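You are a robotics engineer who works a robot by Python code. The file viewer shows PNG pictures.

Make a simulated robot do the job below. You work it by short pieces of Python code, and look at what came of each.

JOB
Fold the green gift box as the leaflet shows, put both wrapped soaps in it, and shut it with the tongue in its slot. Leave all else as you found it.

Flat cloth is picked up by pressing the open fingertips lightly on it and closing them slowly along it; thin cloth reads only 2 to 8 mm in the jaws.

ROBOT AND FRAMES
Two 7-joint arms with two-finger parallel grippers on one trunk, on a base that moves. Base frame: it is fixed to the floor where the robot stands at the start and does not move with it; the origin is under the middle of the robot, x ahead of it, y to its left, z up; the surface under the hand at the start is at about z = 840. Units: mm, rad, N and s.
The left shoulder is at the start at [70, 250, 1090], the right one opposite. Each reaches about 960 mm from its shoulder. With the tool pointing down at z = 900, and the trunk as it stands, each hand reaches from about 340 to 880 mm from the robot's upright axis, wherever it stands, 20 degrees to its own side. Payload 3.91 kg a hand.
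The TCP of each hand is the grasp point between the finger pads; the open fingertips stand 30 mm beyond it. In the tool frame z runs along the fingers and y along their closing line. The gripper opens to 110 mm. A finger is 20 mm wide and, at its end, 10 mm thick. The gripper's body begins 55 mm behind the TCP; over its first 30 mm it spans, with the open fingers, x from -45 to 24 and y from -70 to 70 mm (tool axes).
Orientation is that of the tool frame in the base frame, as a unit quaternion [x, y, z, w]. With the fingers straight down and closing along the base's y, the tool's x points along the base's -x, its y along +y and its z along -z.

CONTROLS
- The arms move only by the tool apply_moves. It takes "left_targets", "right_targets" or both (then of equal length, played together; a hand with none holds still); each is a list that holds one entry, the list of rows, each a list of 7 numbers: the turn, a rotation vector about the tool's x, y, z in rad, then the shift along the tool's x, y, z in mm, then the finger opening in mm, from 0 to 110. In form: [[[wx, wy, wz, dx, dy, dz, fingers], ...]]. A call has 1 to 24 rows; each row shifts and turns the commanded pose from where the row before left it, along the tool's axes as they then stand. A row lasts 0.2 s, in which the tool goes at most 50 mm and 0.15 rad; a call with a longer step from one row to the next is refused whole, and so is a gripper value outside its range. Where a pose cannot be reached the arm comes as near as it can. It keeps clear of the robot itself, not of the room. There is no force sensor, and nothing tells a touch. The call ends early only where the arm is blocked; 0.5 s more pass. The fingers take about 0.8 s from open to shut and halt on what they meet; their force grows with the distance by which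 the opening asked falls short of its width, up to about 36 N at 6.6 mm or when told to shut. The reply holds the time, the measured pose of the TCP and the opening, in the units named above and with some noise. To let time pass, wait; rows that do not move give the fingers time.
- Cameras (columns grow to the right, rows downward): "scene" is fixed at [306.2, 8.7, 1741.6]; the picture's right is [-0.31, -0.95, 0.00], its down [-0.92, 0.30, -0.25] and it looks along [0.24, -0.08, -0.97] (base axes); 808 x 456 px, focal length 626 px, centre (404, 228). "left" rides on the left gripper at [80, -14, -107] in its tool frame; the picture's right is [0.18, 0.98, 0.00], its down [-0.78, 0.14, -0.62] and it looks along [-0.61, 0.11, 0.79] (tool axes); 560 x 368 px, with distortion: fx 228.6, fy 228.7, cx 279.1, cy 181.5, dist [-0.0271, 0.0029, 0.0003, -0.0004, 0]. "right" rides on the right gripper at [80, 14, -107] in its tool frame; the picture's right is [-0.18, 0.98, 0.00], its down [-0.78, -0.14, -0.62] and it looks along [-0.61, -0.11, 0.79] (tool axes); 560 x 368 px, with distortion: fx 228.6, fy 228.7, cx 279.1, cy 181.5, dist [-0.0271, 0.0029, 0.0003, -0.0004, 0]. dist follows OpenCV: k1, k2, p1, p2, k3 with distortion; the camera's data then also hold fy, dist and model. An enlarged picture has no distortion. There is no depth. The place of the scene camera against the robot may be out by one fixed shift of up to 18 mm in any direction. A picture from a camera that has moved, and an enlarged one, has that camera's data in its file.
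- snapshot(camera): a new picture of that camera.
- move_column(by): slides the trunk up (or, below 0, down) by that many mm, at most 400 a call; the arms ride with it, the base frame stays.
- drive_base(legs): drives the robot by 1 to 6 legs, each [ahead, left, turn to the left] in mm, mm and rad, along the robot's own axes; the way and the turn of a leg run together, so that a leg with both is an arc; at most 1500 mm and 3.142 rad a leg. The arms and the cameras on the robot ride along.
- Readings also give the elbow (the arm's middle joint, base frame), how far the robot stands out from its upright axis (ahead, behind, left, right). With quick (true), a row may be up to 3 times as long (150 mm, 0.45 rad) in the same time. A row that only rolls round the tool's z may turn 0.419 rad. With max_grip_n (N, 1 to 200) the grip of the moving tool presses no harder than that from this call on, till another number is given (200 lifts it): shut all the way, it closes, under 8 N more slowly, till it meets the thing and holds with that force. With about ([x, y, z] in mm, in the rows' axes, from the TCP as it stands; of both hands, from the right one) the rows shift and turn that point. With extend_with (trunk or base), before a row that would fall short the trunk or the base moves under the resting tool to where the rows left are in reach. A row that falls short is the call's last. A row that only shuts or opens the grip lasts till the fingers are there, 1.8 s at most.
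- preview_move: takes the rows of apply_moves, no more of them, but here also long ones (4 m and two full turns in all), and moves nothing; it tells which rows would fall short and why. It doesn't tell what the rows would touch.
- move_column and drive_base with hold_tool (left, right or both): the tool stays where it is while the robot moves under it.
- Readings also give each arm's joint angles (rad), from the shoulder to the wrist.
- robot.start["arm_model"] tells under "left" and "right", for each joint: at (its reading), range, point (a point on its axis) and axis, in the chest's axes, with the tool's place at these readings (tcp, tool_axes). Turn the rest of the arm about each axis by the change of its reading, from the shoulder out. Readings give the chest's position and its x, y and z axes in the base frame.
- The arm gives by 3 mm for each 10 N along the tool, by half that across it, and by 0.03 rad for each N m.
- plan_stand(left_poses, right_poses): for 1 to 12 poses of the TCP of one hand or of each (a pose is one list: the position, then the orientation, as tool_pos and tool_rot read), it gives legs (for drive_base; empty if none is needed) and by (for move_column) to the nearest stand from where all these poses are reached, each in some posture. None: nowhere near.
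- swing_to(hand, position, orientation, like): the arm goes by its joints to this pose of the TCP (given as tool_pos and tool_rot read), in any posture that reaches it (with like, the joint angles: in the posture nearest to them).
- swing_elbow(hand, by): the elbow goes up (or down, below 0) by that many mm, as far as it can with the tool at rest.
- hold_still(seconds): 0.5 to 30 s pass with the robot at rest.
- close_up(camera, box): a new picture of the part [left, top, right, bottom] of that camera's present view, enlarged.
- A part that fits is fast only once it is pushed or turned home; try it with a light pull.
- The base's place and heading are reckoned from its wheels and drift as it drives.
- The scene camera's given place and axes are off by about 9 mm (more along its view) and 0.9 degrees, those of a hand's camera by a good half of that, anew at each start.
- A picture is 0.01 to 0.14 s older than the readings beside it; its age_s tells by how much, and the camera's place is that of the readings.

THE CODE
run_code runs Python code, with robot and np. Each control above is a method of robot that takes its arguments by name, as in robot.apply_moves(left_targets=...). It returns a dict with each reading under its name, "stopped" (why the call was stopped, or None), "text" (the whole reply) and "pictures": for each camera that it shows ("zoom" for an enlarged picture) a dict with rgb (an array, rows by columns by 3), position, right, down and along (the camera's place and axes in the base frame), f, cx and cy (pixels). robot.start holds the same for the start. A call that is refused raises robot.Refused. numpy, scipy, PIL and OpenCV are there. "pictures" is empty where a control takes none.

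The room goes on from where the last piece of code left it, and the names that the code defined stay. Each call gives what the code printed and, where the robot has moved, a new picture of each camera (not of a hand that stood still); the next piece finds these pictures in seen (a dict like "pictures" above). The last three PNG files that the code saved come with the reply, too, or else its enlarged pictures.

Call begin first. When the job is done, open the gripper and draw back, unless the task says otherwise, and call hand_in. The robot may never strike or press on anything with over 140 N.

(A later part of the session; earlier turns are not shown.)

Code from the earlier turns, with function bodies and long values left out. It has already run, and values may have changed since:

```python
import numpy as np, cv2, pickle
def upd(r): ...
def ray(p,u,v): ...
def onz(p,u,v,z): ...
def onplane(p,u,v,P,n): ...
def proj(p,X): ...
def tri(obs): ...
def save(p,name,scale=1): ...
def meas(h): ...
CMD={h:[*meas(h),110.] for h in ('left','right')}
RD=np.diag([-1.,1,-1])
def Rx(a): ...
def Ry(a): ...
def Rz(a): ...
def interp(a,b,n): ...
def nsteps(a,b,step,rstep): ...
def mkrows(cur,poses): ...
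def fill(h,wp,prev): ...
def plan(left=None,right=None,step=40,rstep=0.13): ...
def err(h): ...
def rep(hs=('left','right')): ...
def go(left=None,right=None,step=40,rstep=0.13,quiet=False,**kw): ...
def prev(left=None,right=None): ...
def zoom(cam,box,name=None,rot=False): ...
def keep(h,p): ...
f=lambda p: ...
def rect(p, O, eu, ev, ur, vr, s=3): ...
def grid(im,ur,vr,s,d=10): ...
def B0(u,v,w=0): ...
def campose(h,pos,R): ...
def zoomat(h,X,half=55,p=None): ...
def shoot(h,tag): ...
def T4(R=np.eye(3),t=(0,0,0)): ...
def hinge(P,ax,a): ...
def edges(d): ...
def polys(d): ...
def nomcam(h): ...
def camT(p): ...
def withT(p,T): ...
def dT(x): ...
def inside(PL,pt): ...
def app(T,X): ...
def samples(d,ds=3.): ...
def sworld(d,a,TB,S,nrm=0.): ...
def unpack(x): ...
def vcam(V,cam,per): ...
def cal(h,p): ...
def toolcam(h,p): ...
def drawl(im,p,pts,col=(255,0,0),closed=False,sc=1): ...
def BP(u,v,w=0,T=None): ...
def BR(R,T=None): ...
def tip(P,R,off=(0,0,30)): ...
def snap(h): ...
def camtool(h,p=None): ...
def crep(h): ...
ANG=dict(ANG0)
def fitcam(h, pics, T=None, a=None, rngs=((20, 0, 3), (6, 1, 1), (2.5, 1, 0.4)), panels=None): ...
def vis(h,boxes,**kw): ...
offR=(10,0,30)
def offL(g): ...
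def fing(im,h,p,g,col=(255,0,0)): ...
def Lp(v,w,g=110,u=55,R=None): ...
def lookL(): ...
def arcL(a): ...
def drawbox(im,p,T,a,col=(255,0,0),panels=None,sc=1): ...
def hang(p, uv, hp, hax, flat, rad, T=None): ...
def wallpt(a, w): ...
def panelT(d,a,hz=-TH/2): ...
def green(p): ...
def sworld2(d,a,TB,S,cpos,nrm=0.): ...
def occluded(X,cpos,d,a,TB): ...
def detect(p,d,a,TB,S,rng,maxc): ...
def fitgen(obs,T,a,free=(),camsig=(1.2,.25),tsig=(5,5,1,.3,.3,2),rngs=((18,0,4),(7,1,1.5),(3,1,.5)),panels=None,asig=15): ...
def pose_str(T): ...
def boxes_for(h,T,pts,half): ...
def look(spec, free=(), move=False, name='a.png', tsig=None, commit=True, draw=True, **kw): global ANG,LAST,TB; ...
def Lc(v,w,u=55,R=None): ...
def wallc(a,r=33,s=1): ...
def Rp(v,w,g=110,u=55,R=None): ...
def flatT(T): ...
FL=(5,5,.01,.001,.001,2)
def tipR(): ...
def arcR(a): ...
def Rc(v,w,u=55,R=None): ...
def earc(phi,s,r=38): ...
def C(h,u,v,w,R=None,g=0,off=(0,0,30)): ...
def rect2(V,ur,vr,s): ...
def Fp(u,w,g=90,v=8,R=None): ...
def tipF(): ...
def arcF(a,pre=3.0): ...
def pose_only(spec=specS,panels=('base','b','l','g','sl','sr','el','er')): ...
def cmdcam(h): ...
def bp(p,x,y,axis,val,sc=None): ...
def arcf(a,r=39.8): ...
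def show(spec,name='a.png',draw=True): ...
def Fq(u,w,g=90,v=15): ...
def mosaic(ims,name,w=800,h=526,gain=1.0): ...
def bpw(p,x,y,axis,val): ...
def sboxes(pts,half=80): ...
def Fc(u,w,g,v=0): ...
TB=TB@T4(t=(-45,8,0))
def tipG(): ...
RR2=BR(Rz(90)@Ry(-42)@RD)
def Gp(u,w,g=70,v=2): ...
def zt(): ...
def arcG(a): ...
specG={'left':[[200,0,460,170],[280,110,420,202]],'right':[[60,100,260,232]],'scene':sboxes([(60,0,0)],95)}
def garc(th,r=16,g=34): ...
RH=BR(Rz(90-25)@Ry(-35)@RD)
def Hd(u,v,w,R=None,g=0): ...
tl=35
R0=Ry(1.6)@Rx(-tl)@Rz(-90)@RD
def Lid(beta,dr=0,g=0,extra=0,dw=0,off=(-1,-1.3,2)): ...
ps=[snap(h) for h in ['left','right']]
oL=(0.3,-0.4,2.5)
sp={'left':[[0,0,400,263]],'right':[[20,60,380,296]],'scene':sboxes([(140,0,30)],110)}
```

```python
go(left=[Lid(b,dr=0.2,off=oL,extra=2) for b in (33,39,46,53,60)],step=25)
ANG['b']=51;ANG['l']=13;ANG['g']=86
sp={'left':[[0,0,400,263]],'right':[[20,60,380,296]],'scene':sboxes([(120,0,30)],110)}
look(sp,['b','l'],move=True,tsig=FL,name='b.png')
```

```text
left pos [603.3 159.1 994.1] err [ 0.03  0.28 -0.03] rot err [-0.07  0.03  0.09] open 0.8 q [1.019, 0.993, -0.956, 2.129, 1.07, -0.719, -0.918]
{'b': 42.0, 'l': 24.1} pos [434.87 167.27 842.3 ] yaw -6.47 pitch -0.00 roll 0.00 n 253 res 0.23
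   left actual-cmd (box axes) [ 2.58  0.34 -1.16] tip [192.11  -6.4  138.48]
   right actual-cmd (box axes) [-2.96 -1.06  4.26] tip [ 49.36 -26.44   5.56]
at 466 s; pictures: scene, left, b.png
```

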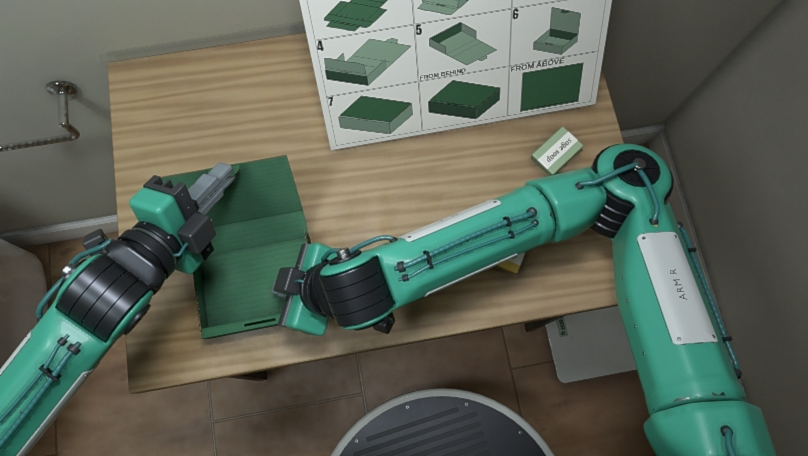

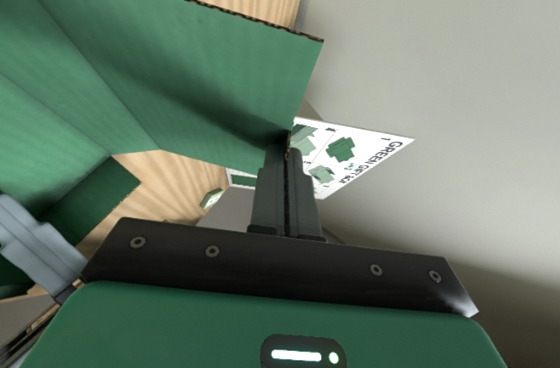

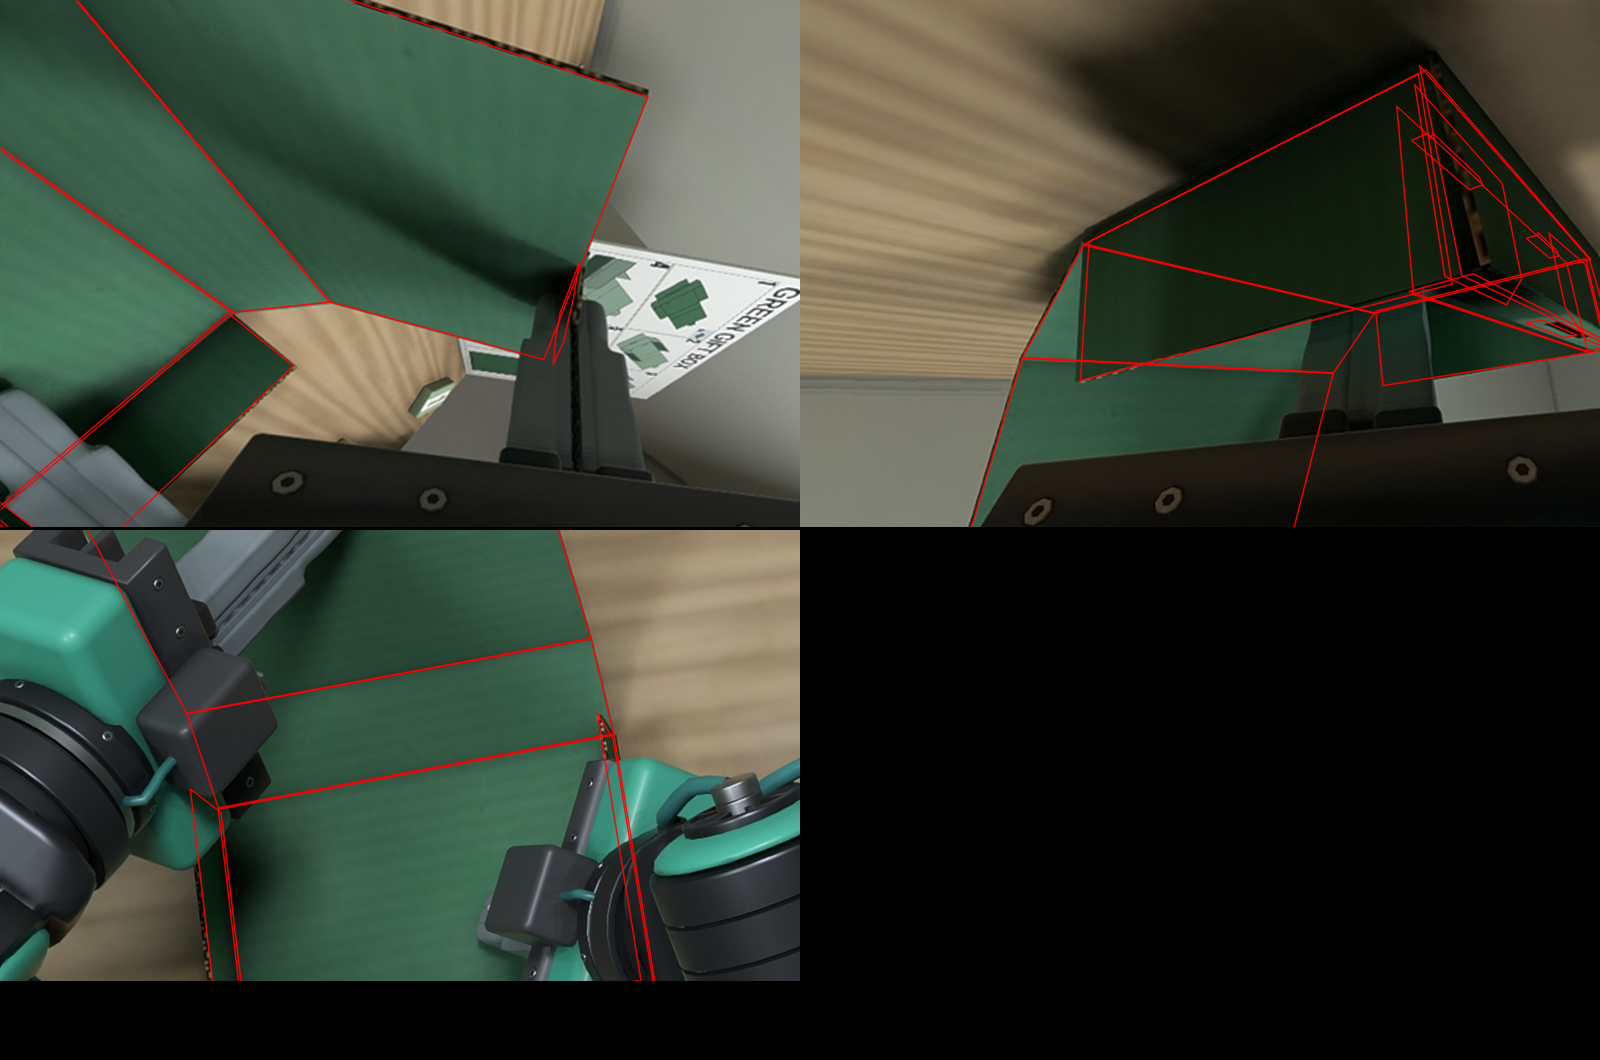

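```python
TB0=TB.copy()
TB=TB@T4(np.array([-1.5,0,0]),np.eye(3)) if False else TB
TB[:3,3]=[433.3,166.5,842.29]
ANG['b']=42;ANG['l']=24
sp={'left':[[0,0,400,263]],'right':[[20,60,280,231],[230,60,450,205]],'scene':sboxes([(100,0,20)],110)}
look(sp,['b','l','f'],move=True,tsig=(3,3,2,2,2,1),name='b.png',commit=False)
print(FL)
```

```text
{'b': 41.4, 'l': 24.5, 'f': 81.1} pos [435.69 165.93 844.64] yaw -5.98 pitch -1.24 roll 0.24 n 214 res 0.17
   left actual-cmd (box axes) [ 2.32 -1.33  4.  ] tip [193.89  -7.83 137.39]
   right actual-cmd (box axes) [-0.9  -0.53  7.01] tip [ 50.74 -25.13   5.1 ]
(5, 5, 0.01, 0.001, 0.001, 2)
at 466 s; pictures: b.png
```

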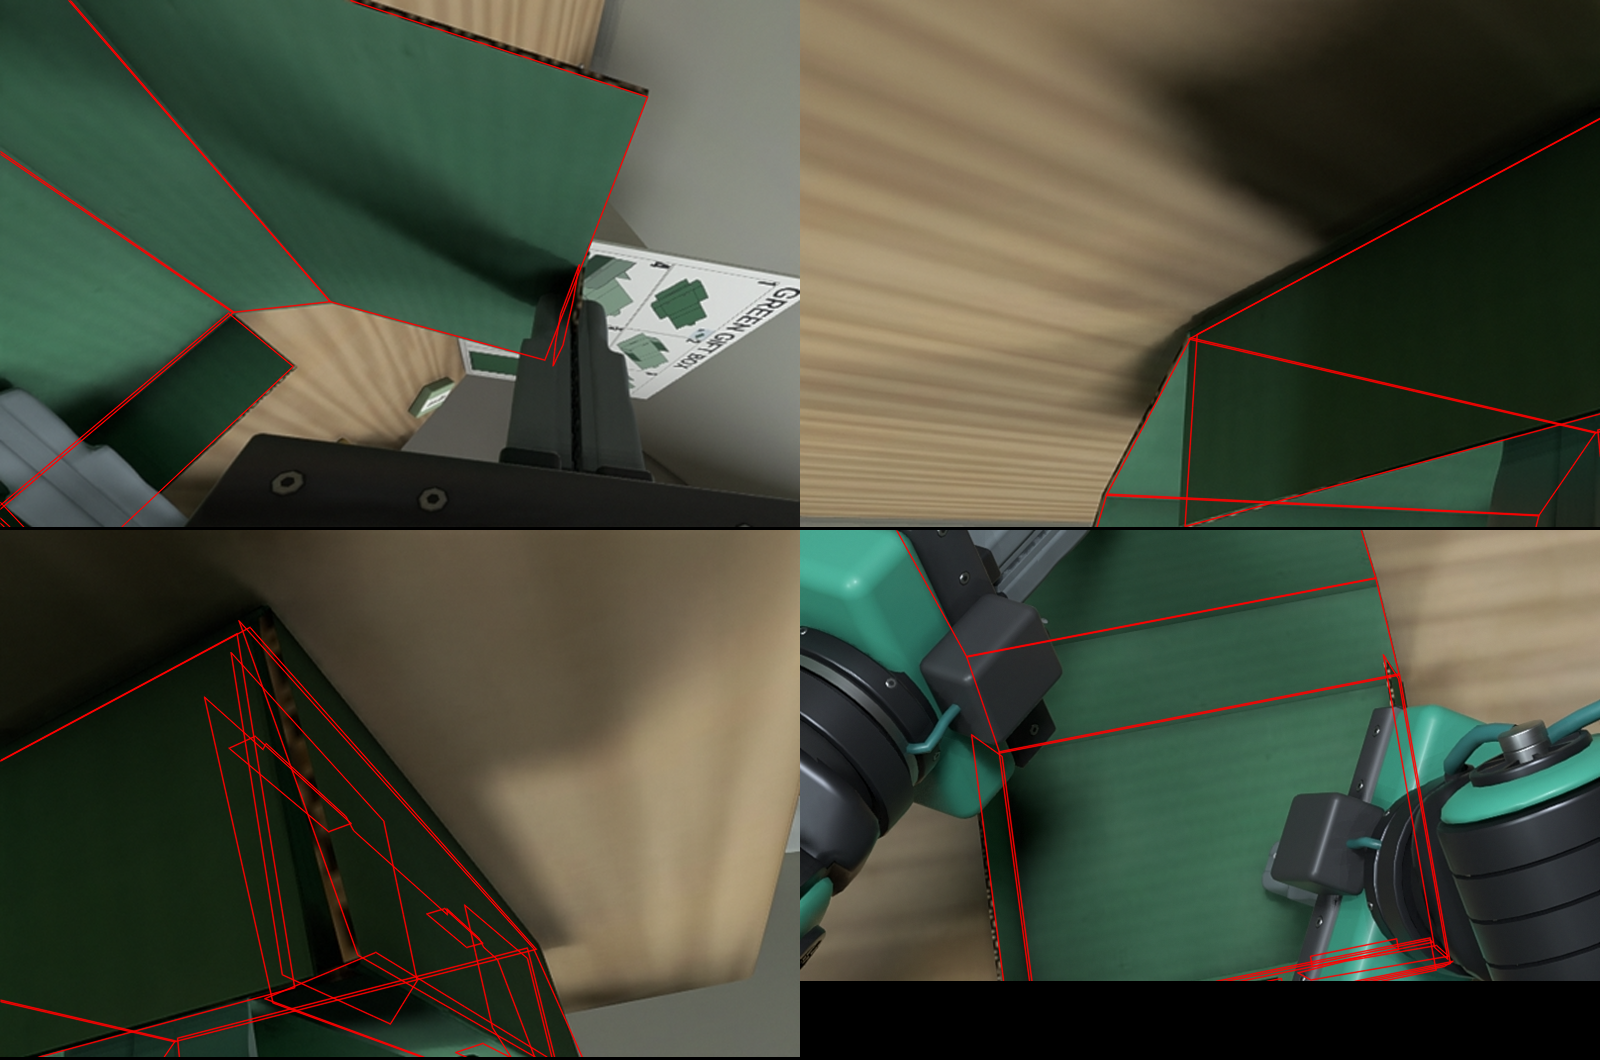

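```python
go(left=[Lid(b,dr=-2.0,off=oL,extra=3) for b in (63,69,76,83,90)],step=25)
ANG['b']=76;ANG['l']=19;ANG['g']=86
sp={'left':[[0,0,400,263]],'right':[[20,60,380,296]],'scene':sboxes([(90,0,30)],110)}
look(sp,['b','l'],move=False,name='b.png')
```

```text
left pos [ 519.9  168.7 1001. ] err [-0.39  0.38  0.61] rot err [0.12 0.49 0.07] open 0.8 q [0.461, 1.065, -0.627, 2.391, 0.237, -0.393, -0.682]
{'b': 72.8, 'l': 23.9}  n 319 res 0.29
   left actual-cmd (box axes) [-0.88  0.02  1.38] tip [109.97  -5.52 159.52]
   right actual-cmd (box axes) [-2.17 -1.21  3.64] tip [ 51.63 -25.58   4.98]
at 468 s; pictures: scene, left, b.png
```

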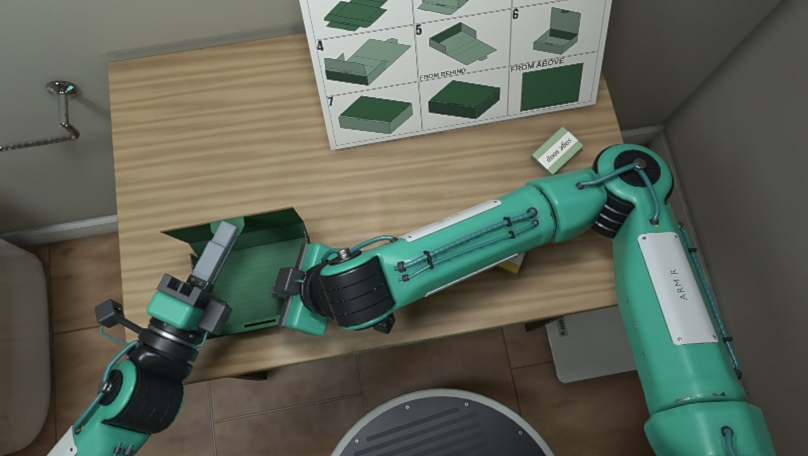

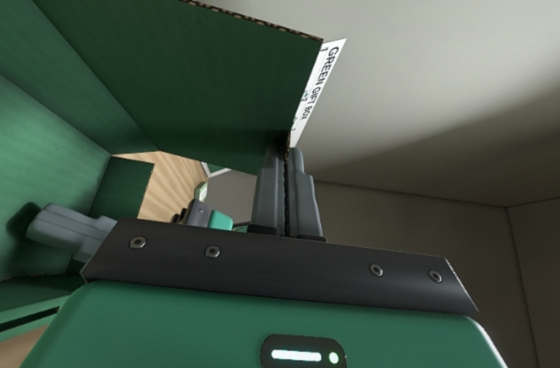

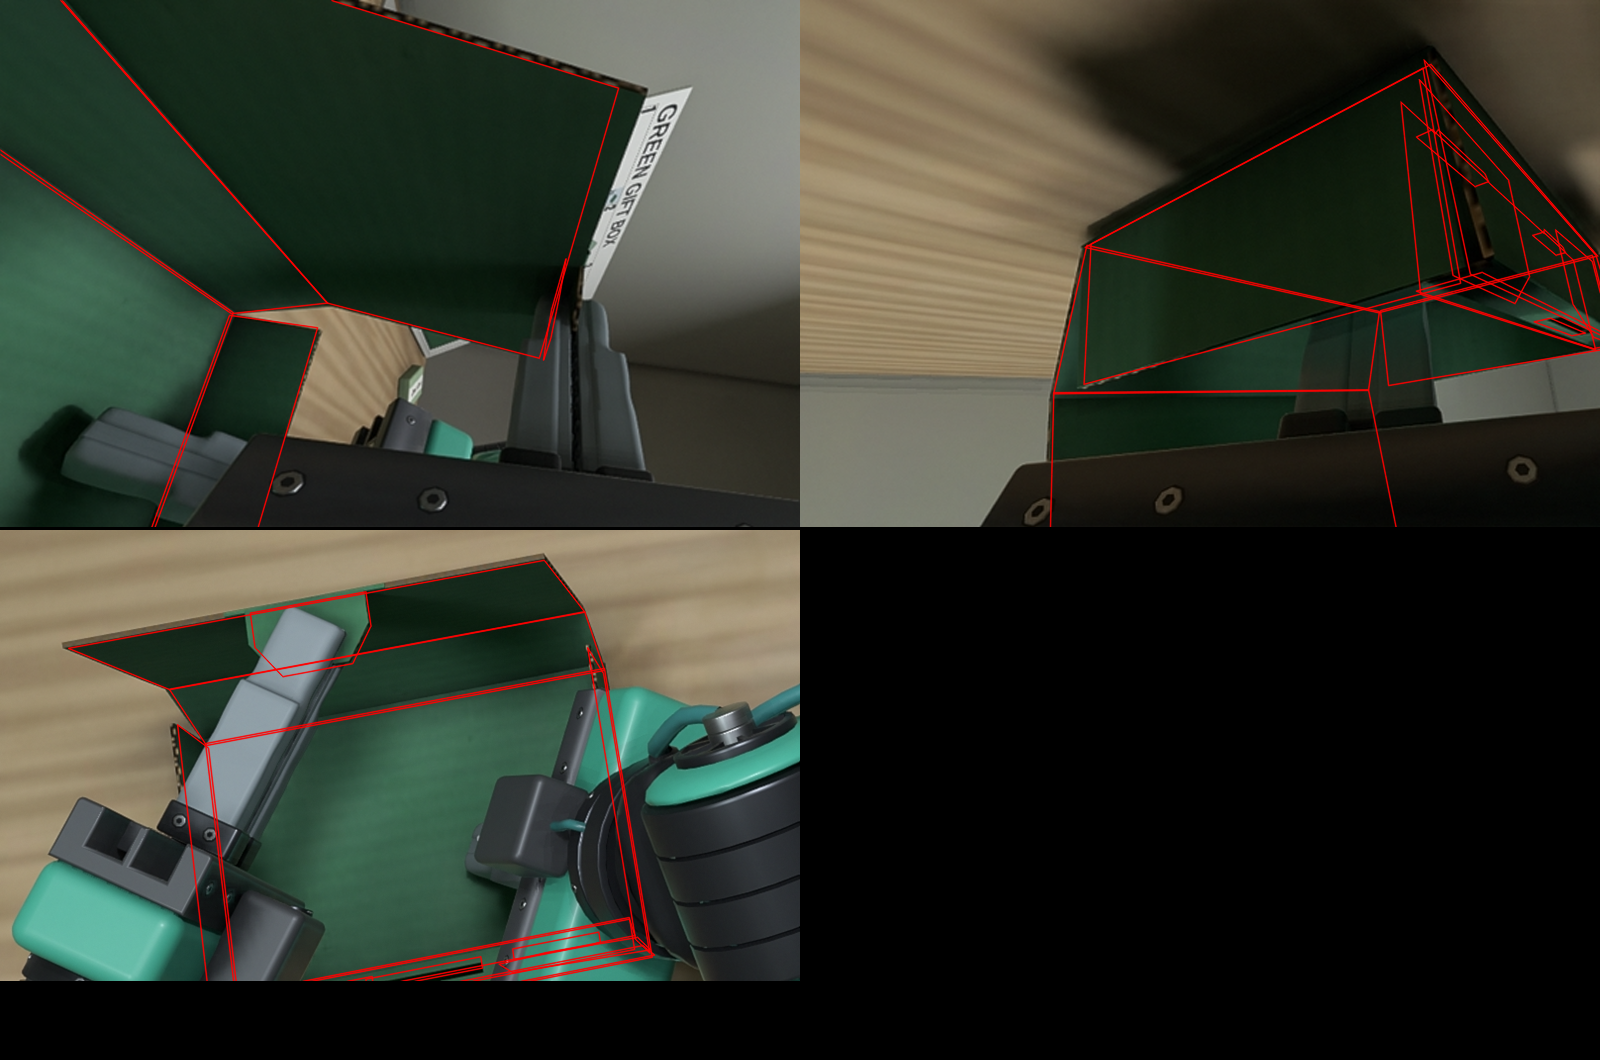

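```python
print(err('right'),err('left'))
go(left=[Lid(91,dr=0,off=oL,extra=4),Lid(93,dr=2.5,off=oL,extra=5),Lid(98,dr=2.5,off=oL,extra=5)],step=25)
print(err('right'),err('left'))
ANG['b']=79;ANG['l']=26;ANG['g']=86
look(sp,['b','l'],move=False,name='b.png')
```

```text
(array([-1.54, -0.76,  5.9 ]), array([ 0.43, -0.38, -0.17])) (array([-0.39,  0.38,  0.61]), array([0.12, 0.49, 0.07]))
left pos [496.7 172.4 991.2] err [-2.48  1.69  2.34] rot err [0.08 0.37 0.05] open 0.8 q [0.19, 0.97, -0.449, 2.403, -0.009, -0.244, -0.71]
(array([-2.24, -1.26,  6.2 ]), array([ 0.44, -0.25, -0.03])) (array([-2.48,  1.69,  2.34]), array([0.08, 0.37, 0.05]))
{'b': 82.8, 'l': 22.4}  n 292 res 0.22
   left actual-cmd (box axes) [-1.46 -1.18  1.91] tip [ 87.47  -7.03 153.14]
   right actual-cmd (box axes) [-1.88 -0.68  4.19] tip [ 51.85 -25.11   5.47]
at 469 s; pictures: scene, left, b.png
```

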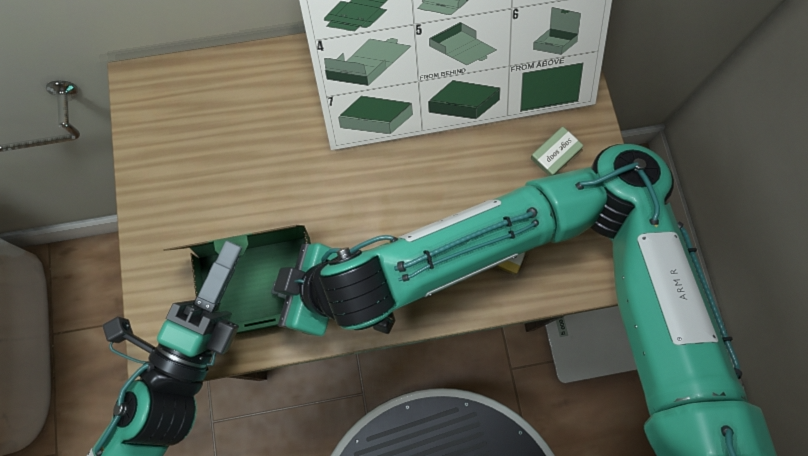

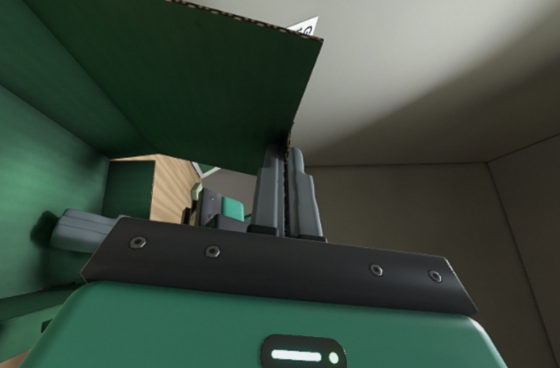

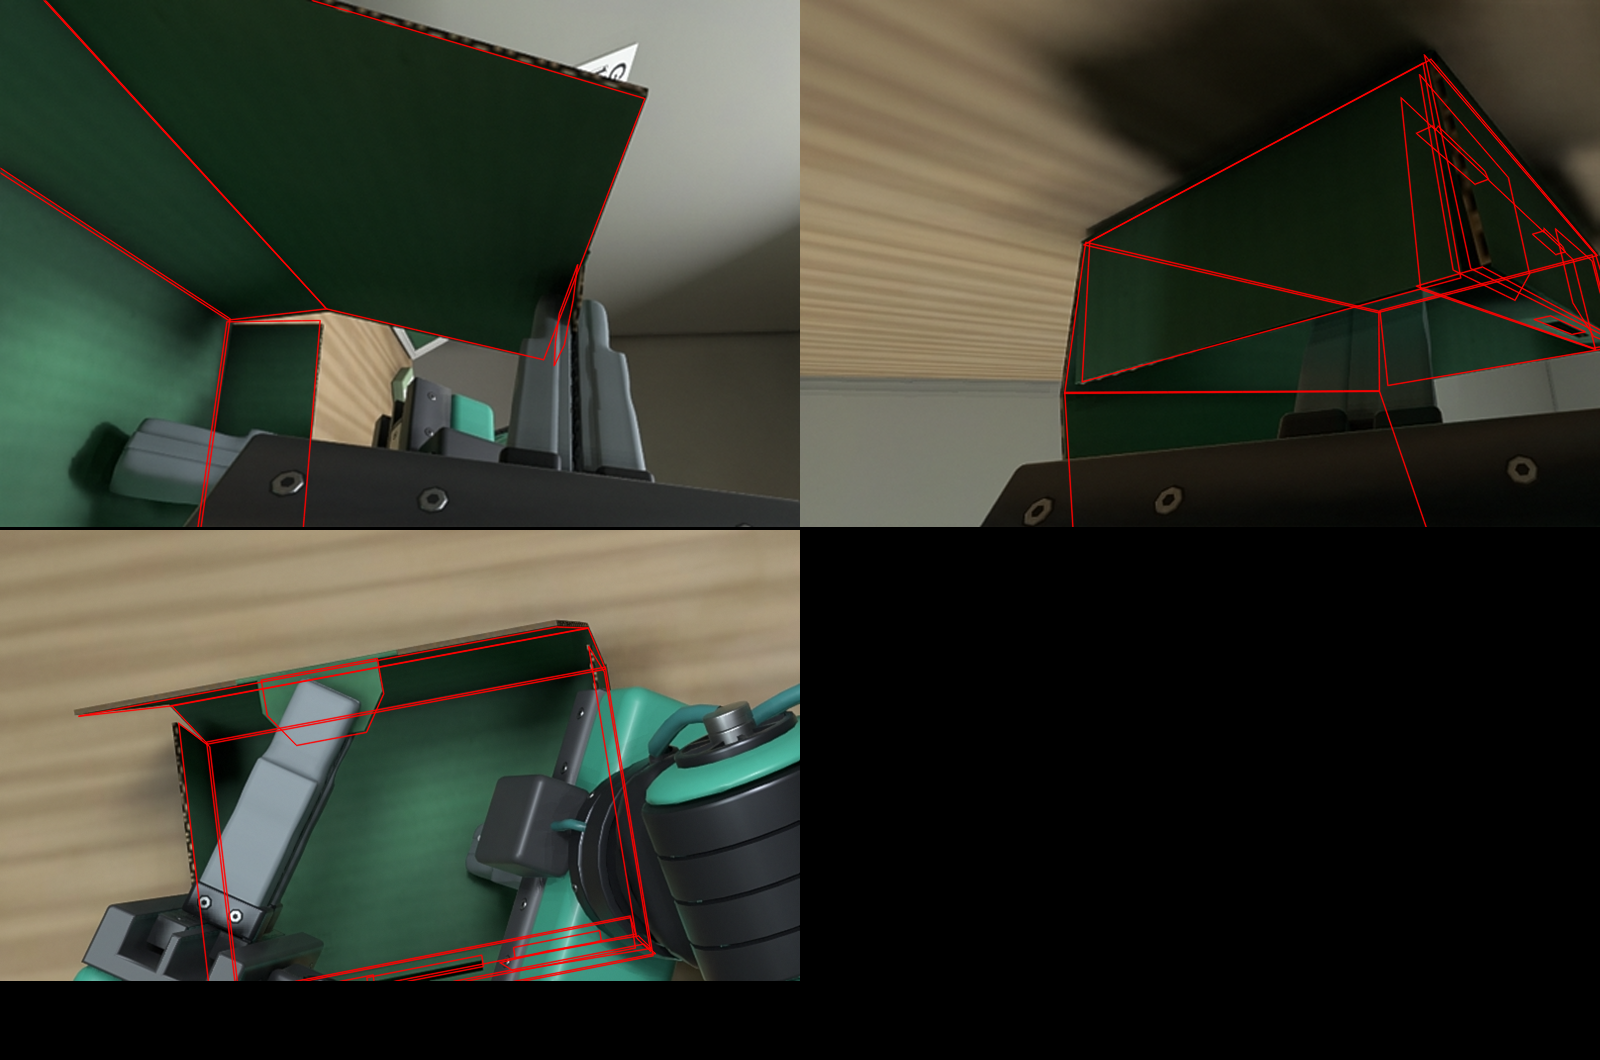

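```python
go(left=[Lid(101.5,dr=2.8,off=oL,extra=5),Lid(105.5,dr=3,off=oL,extra=5)],step=8)
print(err('right'),err('left'))
ANG['b']=90;ANG['l']=22;ANG['g']=86
look(sp,['b','l'],move=False,name='b.png')
```

```text
left pos [480.  174.2 981.4] err [-0.45  1.36  1.45] rot err [0.19 0.44 0.21] open 0.8 q [0.023, 0.871, -0.34, 2.396, -0.143, -0.11, -0.775]
(array([-2.54, -0.96,  5.7 ]), array([ 0.36, -0.17,  0.09])) (array([-0.45,  1.36,  1.45]), array([0.19, 0.44, 0.21]))
{'b': 90.0, 'l': 21.8}  n 297 res 0.25
   left actual-cmd (box axes) [-0.28 -0.91  2.57] tip [ 68.99  -6.77 147.96]
   right actual-cmd (box axes) [-2.14 -0.82  4.32] tip [ 51.78 -25.3    5.62]
at 470 s; pictures: scene, left, b.png
```

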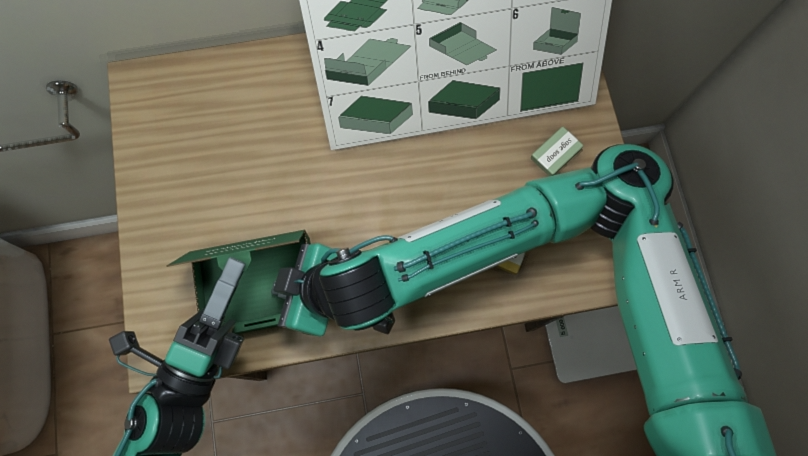

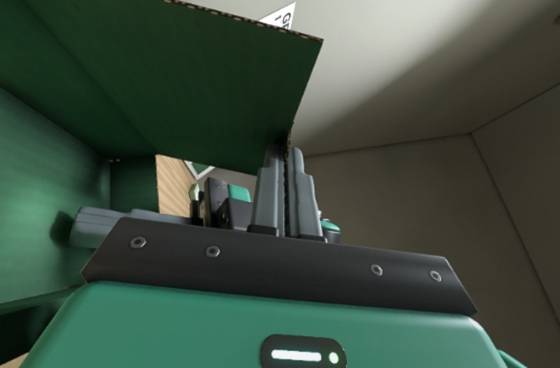

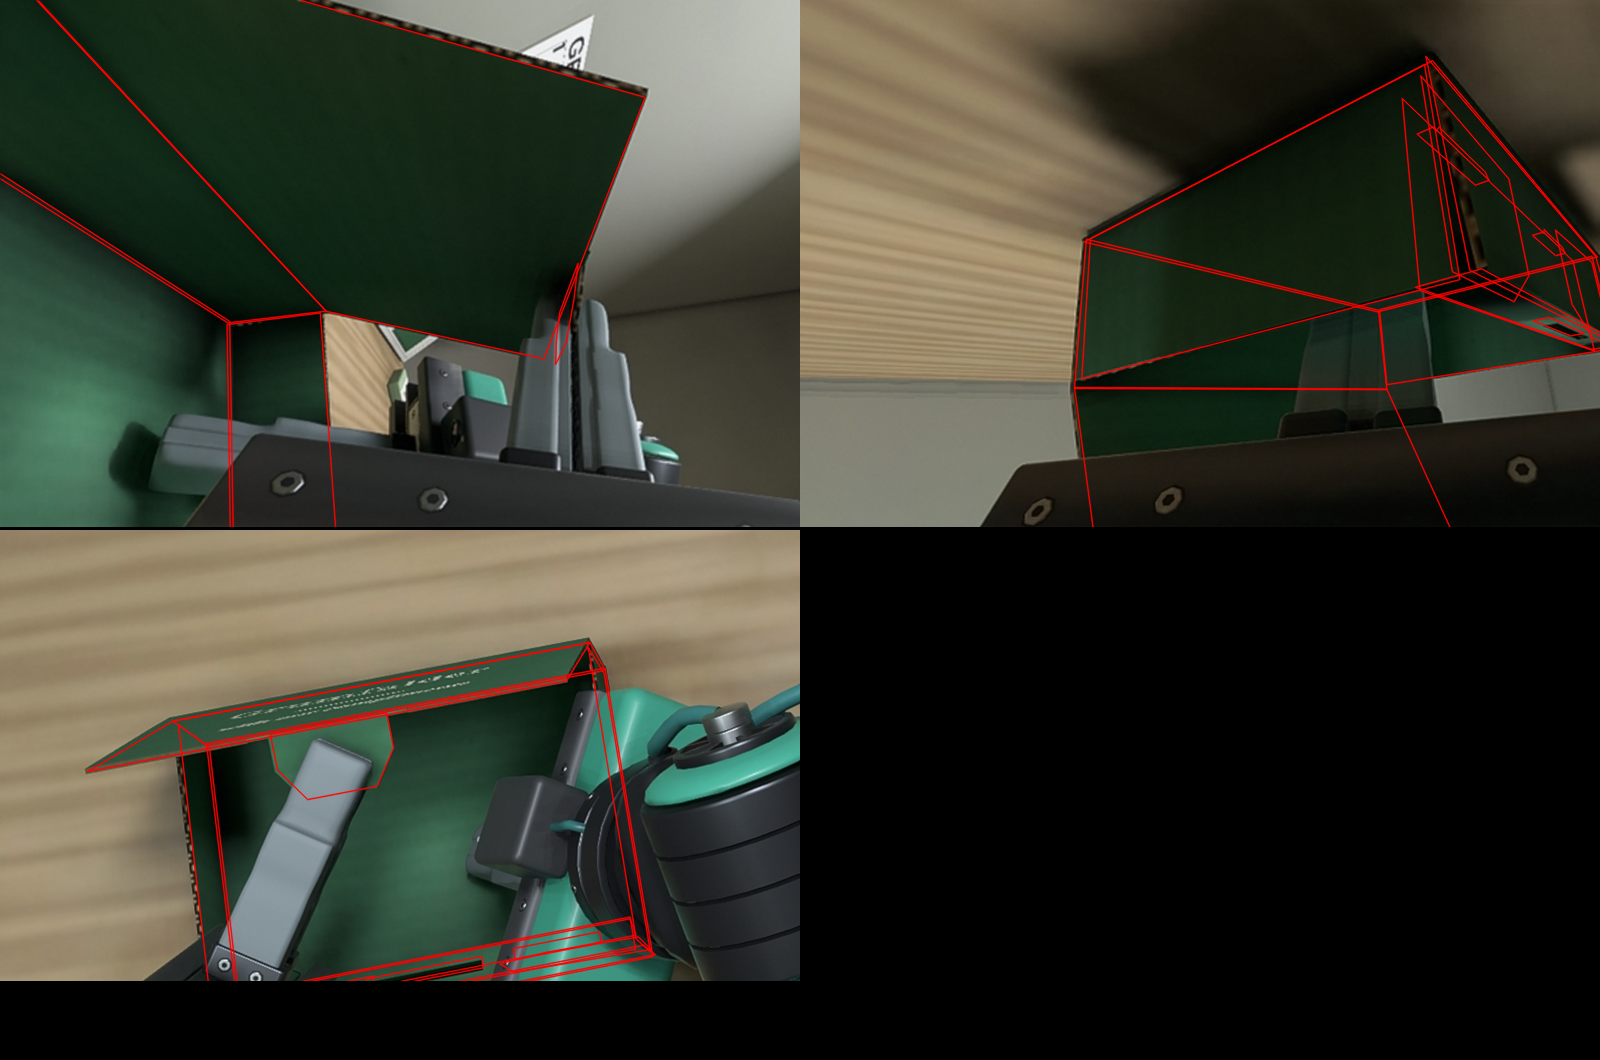

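```python
upd(robot.hold_still(seconds=30))
go(left=[Lid(100,dr=2.8,off=oL,extra=5),Lid(94,dr=2.2,off=oL,extra=5),Lid(87,dr=1.5,off=oL,extra=4),Lid(79,dr=1.0,off=oL,extra=3)],step=25)
ANG['b']=70;ANG['l']=12;ANG['g']=88
look(sp,['b','l'],move=False,name='b.png')
```

```text
left pos [ 549.3  164.  1002.8] err [-1.48 -0.87  1.9 ] rot err [0.15 0.36 0.  ] open 0.8 q [0.768, 1.098, -0.846, 2.323, 0.538, -0.487, -0.712]
{'b': 79.2, 'l': 0.4}  n 275 res 0.16
   left actual-cmd (box axes) [-0.46 -0.72  3.34] tip [140.55  -6.44 157.55]
   right actual-cmd (box axes) [-2.63 -1.03  4.44] tip [ 51.35 -25.5    5.76]
at 502 s; pictures: scene, left, b.png
```

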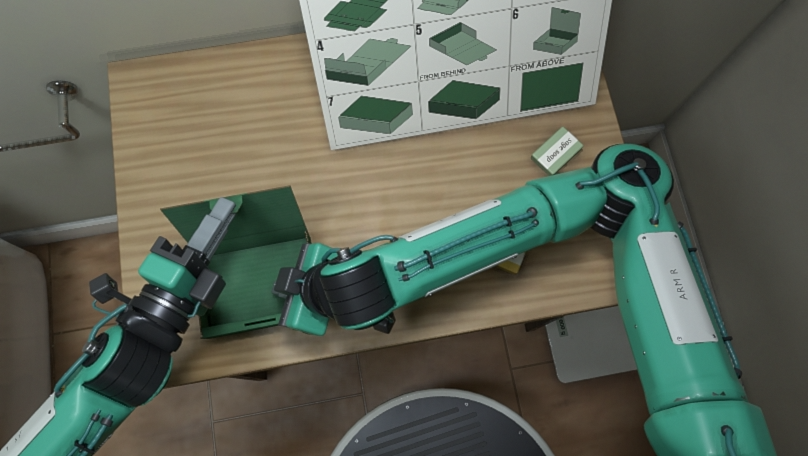

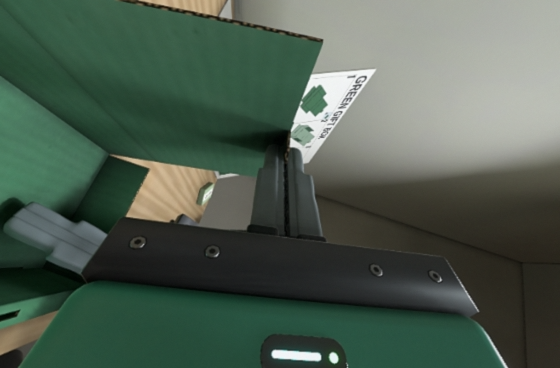

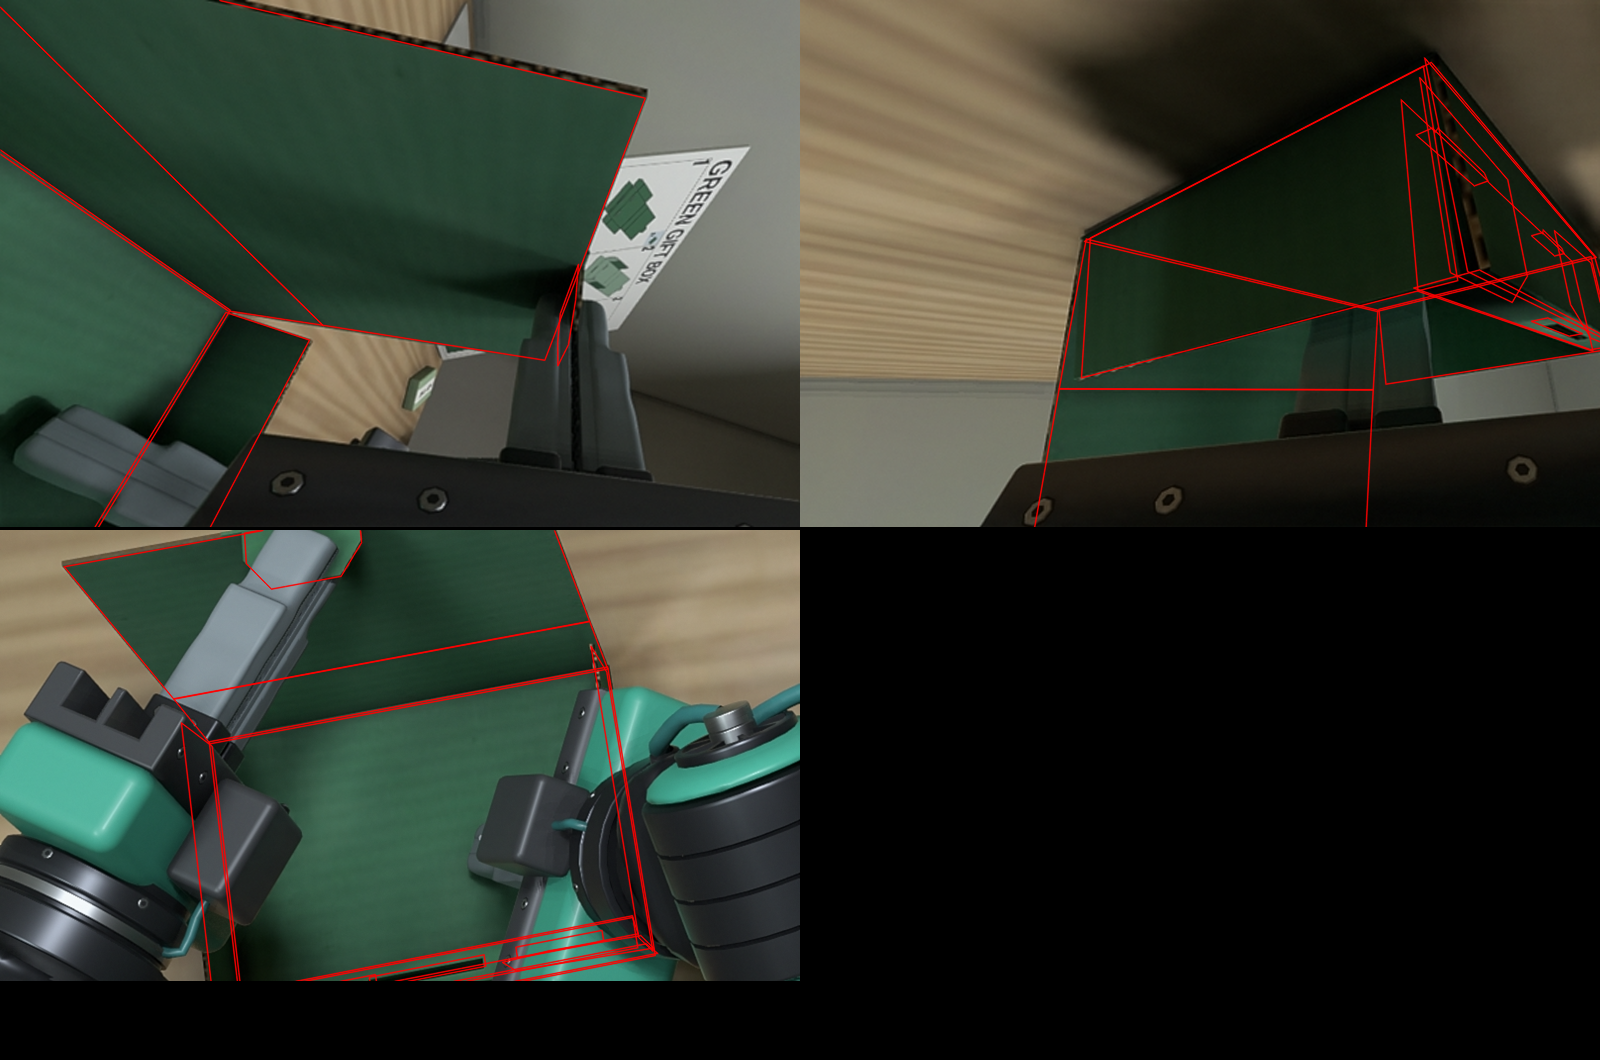

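```python
p,R,g=CMD['left']
go(left=[(p,R,10),(p,R,20),(p,R,20),(p-R[:,2]*20,R,20),(p-R[:,2]*50,R,20)],step=15)
ANG['b']=71;ANG['l']=2;ANG['g']=88
sp={'left':[[0,0,400,263]],'right':[[20,60,380,296]],'scene':sboxes([(120,0,30)],110)}
look(sp,['b','l','g'],move=True,tsig=FL,name='b.png')
```

```text
left pos [ 513.4  196.1 1009.7] err [-0.48 -1.81  1.97] rot err [-0.05  0.19 -0.09] open 19.6 q [0.665, 1.26, -0.764, 2.409, 0.511, -0.394, -0.632]
{'b': 79.0, 'l': 5.7, 'g': 87.5} pos [433.45 166.49 842.29] yaw -6.73 pitch -0.00 roll 0.00 n 334 res 0.20
   left actual-cmd (box axes) [-0.12 -1.61  4.95] tip [100.16  21.62 166.27]
   right actual-cmd (box axes) [-2.04 -1.17  4.38] tip [ 52.15 -25.42   5.77]
at 504 s; pictures: scene, left, b.png
```

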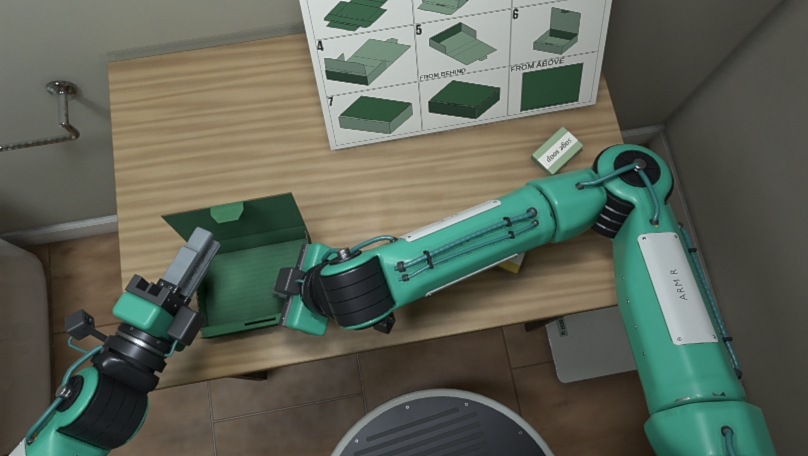

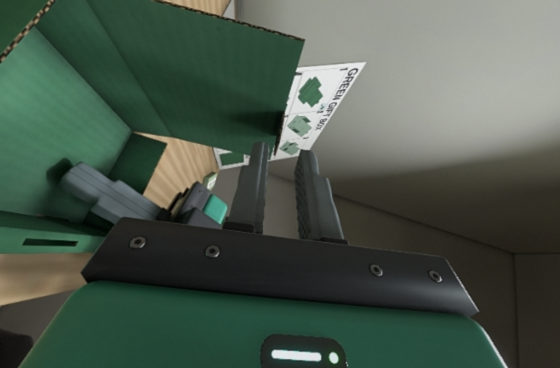

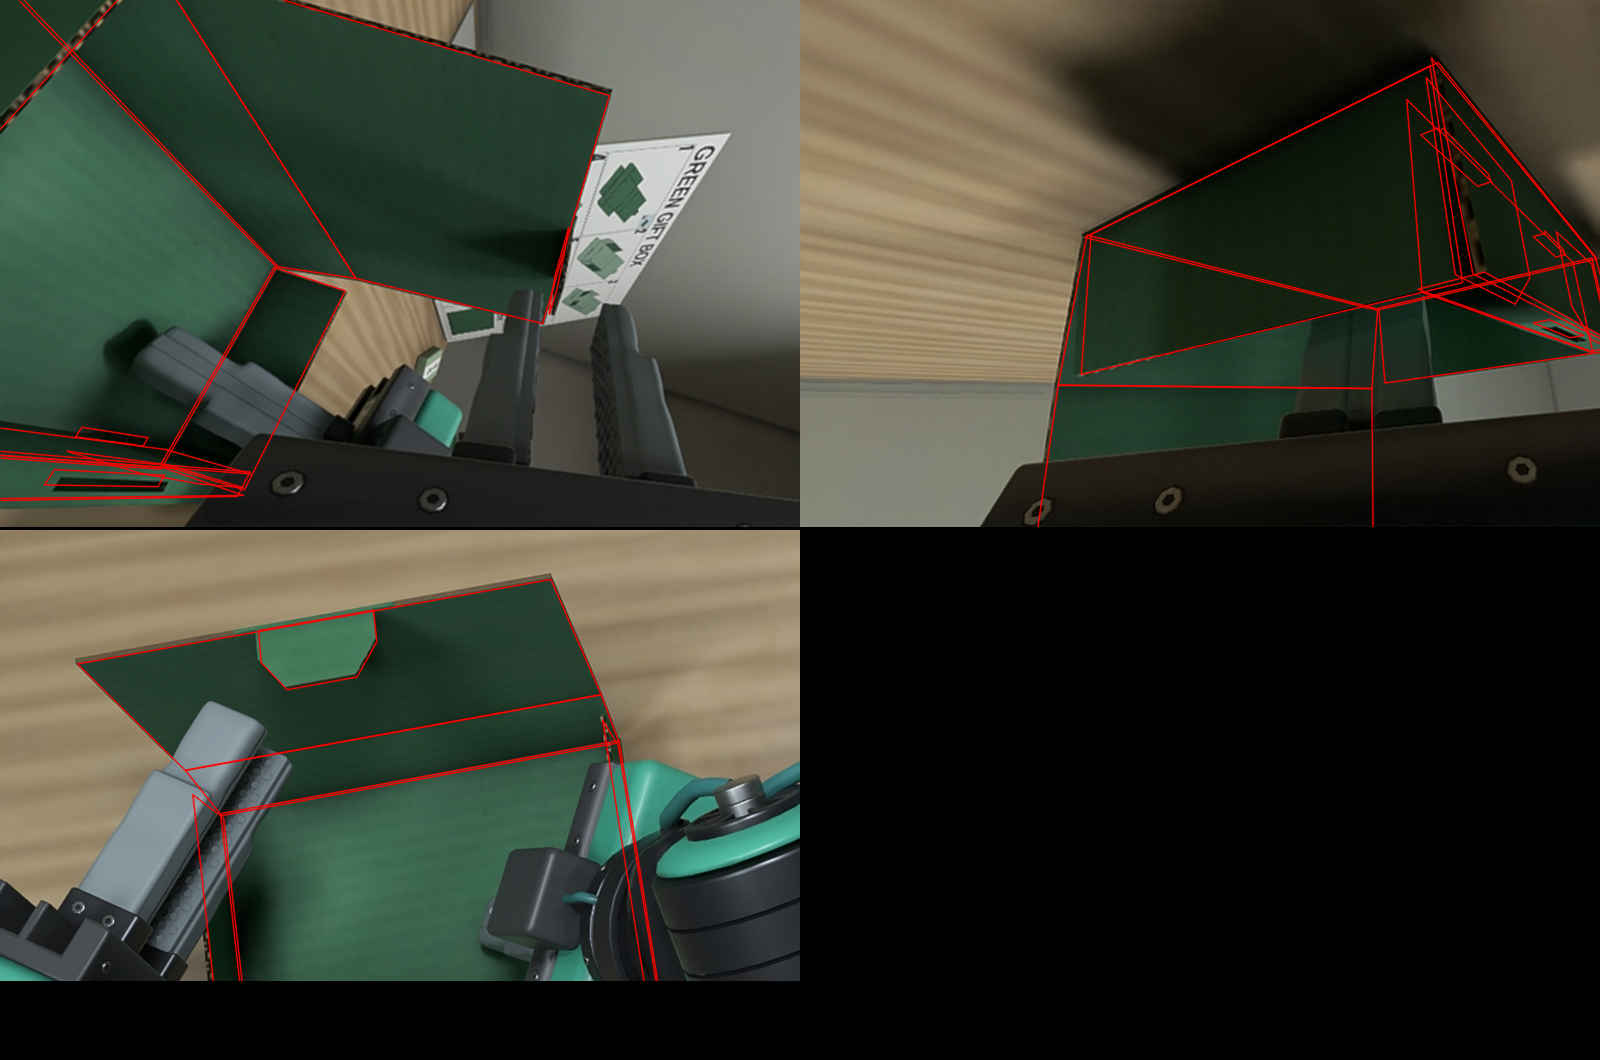

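```python
go(right=[Hd(50,-32,10)],step=8,quiet=True)
p,R,g=CMD['left']
RLp=BR(Rz(-90+20)@Ry(-20)@RD)
print(TB[:3,:3].T@RLp)
go(left=[(BP(50,140,190),R,20),(BP(40,190,170),RLp,20)],right=[Hd(45,-45,70),Hd(45,-110,100)],quiet=True)
go(right=[(np.array([450,-192,960.]),RD,90)])
look({'left':[[60,0,500,289]],'scene':sboxes([(90,0,30)],110)},['b','l','g','f'],move=True,tsig=FL,name='b.png')
```

```text
[[-0.32  0.94  0.12]
 [ 0.88  0.34 -0.32]
 [-0.34  0.   -0.94]]
right pos [ 444.8 -195.7  960.9] err [-5.2 -3.7  0.9] rot err [ 0.    0.34 -0.23] open 89.7 q [1.497, 0.873, -1.302, 2.215, 1.662, -1.77, 1.349]
{'b': 79.2, 'l': 5.5, 'g': 86.1, 'f': 78.6} pos [433.24 166.52 842.29] yaw -6.70 pitch -0.00 roll 0.00 n 278 res 0.22
   left actual-cmd (box axes) [ 1.77 -1.28  4.47] tip [ 45.64 178.91 146.34]
at 511 s; pictures: scene, right, left, b.png
```

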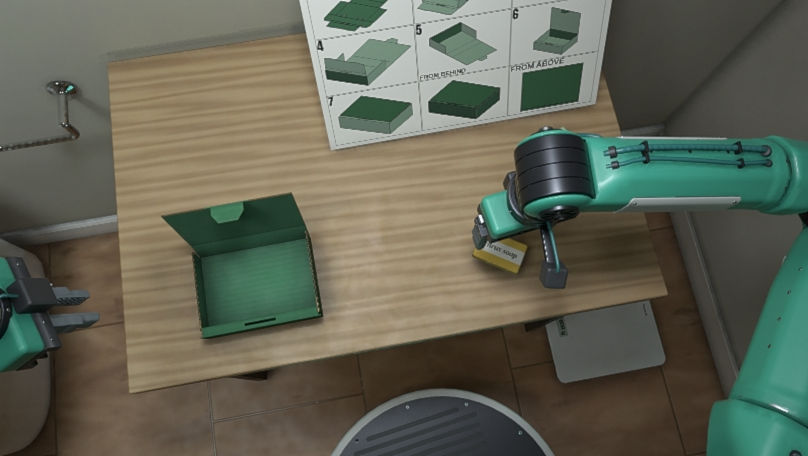

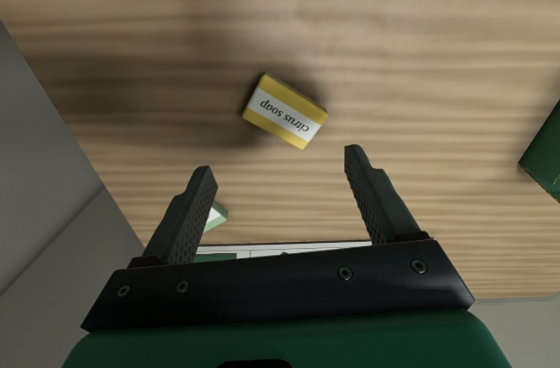

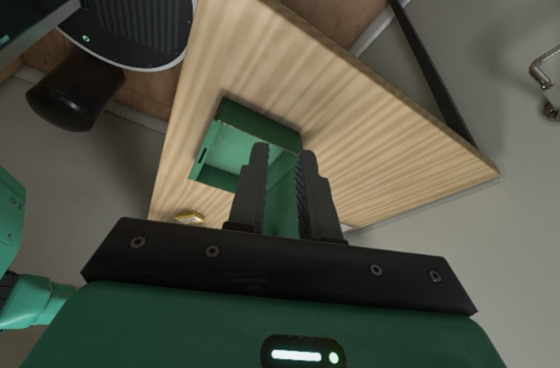

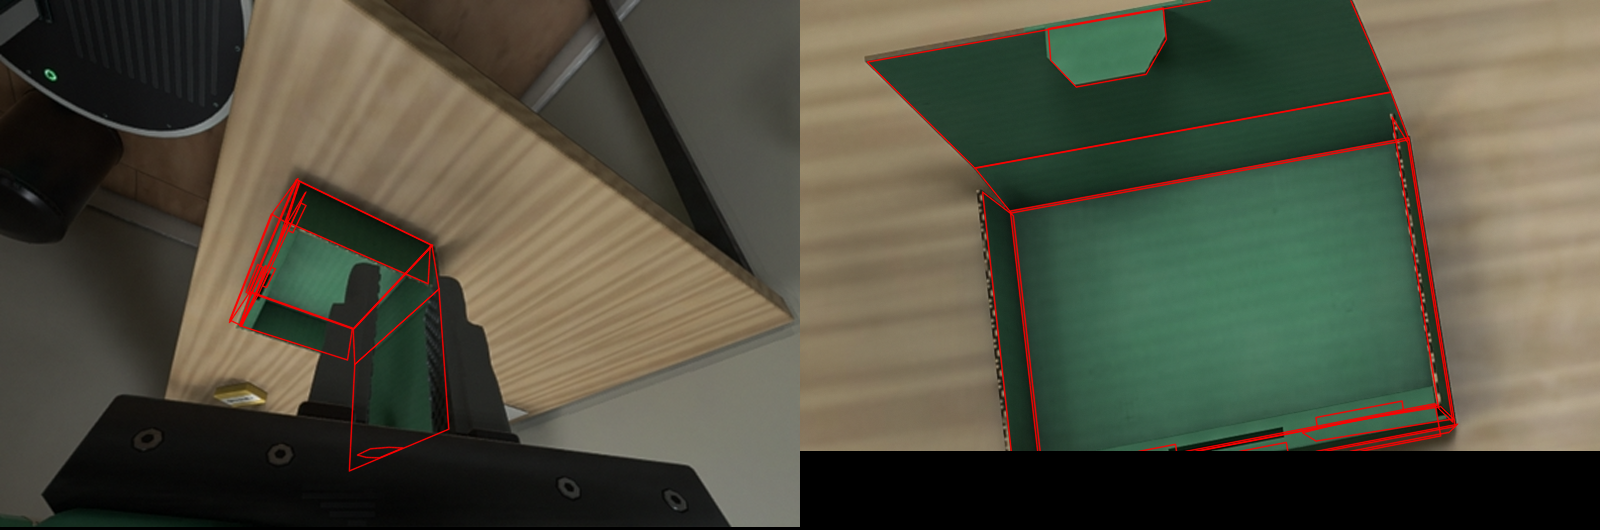

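```python
ANG['f']=87.5; ANG['g']=87.5
r=upd(robot.hold_still(seconds=0.5)); print(r['text'])
zr=zoom('right',[215,60,355,152]); zs=zoom('scene',[440,215,560,283])
mosaic([zr['rgb'],zs['rgb']],'a.png')
```

```text
time: 511.6
left_tool_pos: [495.5, 348.3, 1015.4]
left_tool_rot: [0.61, 0.773, -0.108, 0.136]
left_opening: 19.6
left_joint angles: [-0.271, 2.557, -0.052, 2.0, -0.269, 0.806, 1.759]
left_elbow: [178.5, 471.7, 1409.5]
right_tool_pos: [444.6, -195.6, 961.3]
right_tool_rot: [0.001, 1.0, 0.0, -0.003]
right_opening: 89.7
right_joint angles: [1.497, 0.871, -1.3, 2.215, 1.662, -1.77, 1.349]
right_elbow: [341.3, -541.6, 1075.1]
trunk travel left (down, up): [-526.0, 414.0]
robot x, y, heading: [-4.5, 1.6, -0.002]
stands out: [551.0, 290.0, 549.0, 619.0]
chest position: [3.3, -0.2, 1091.6]
chest axes: [[1.0, -0.0001, -0.0032], [0.0001, 1.0, -0.0002], [0.0032, 0.0002, 1.0]]
at 512 s; pictures: scene, a.png
```

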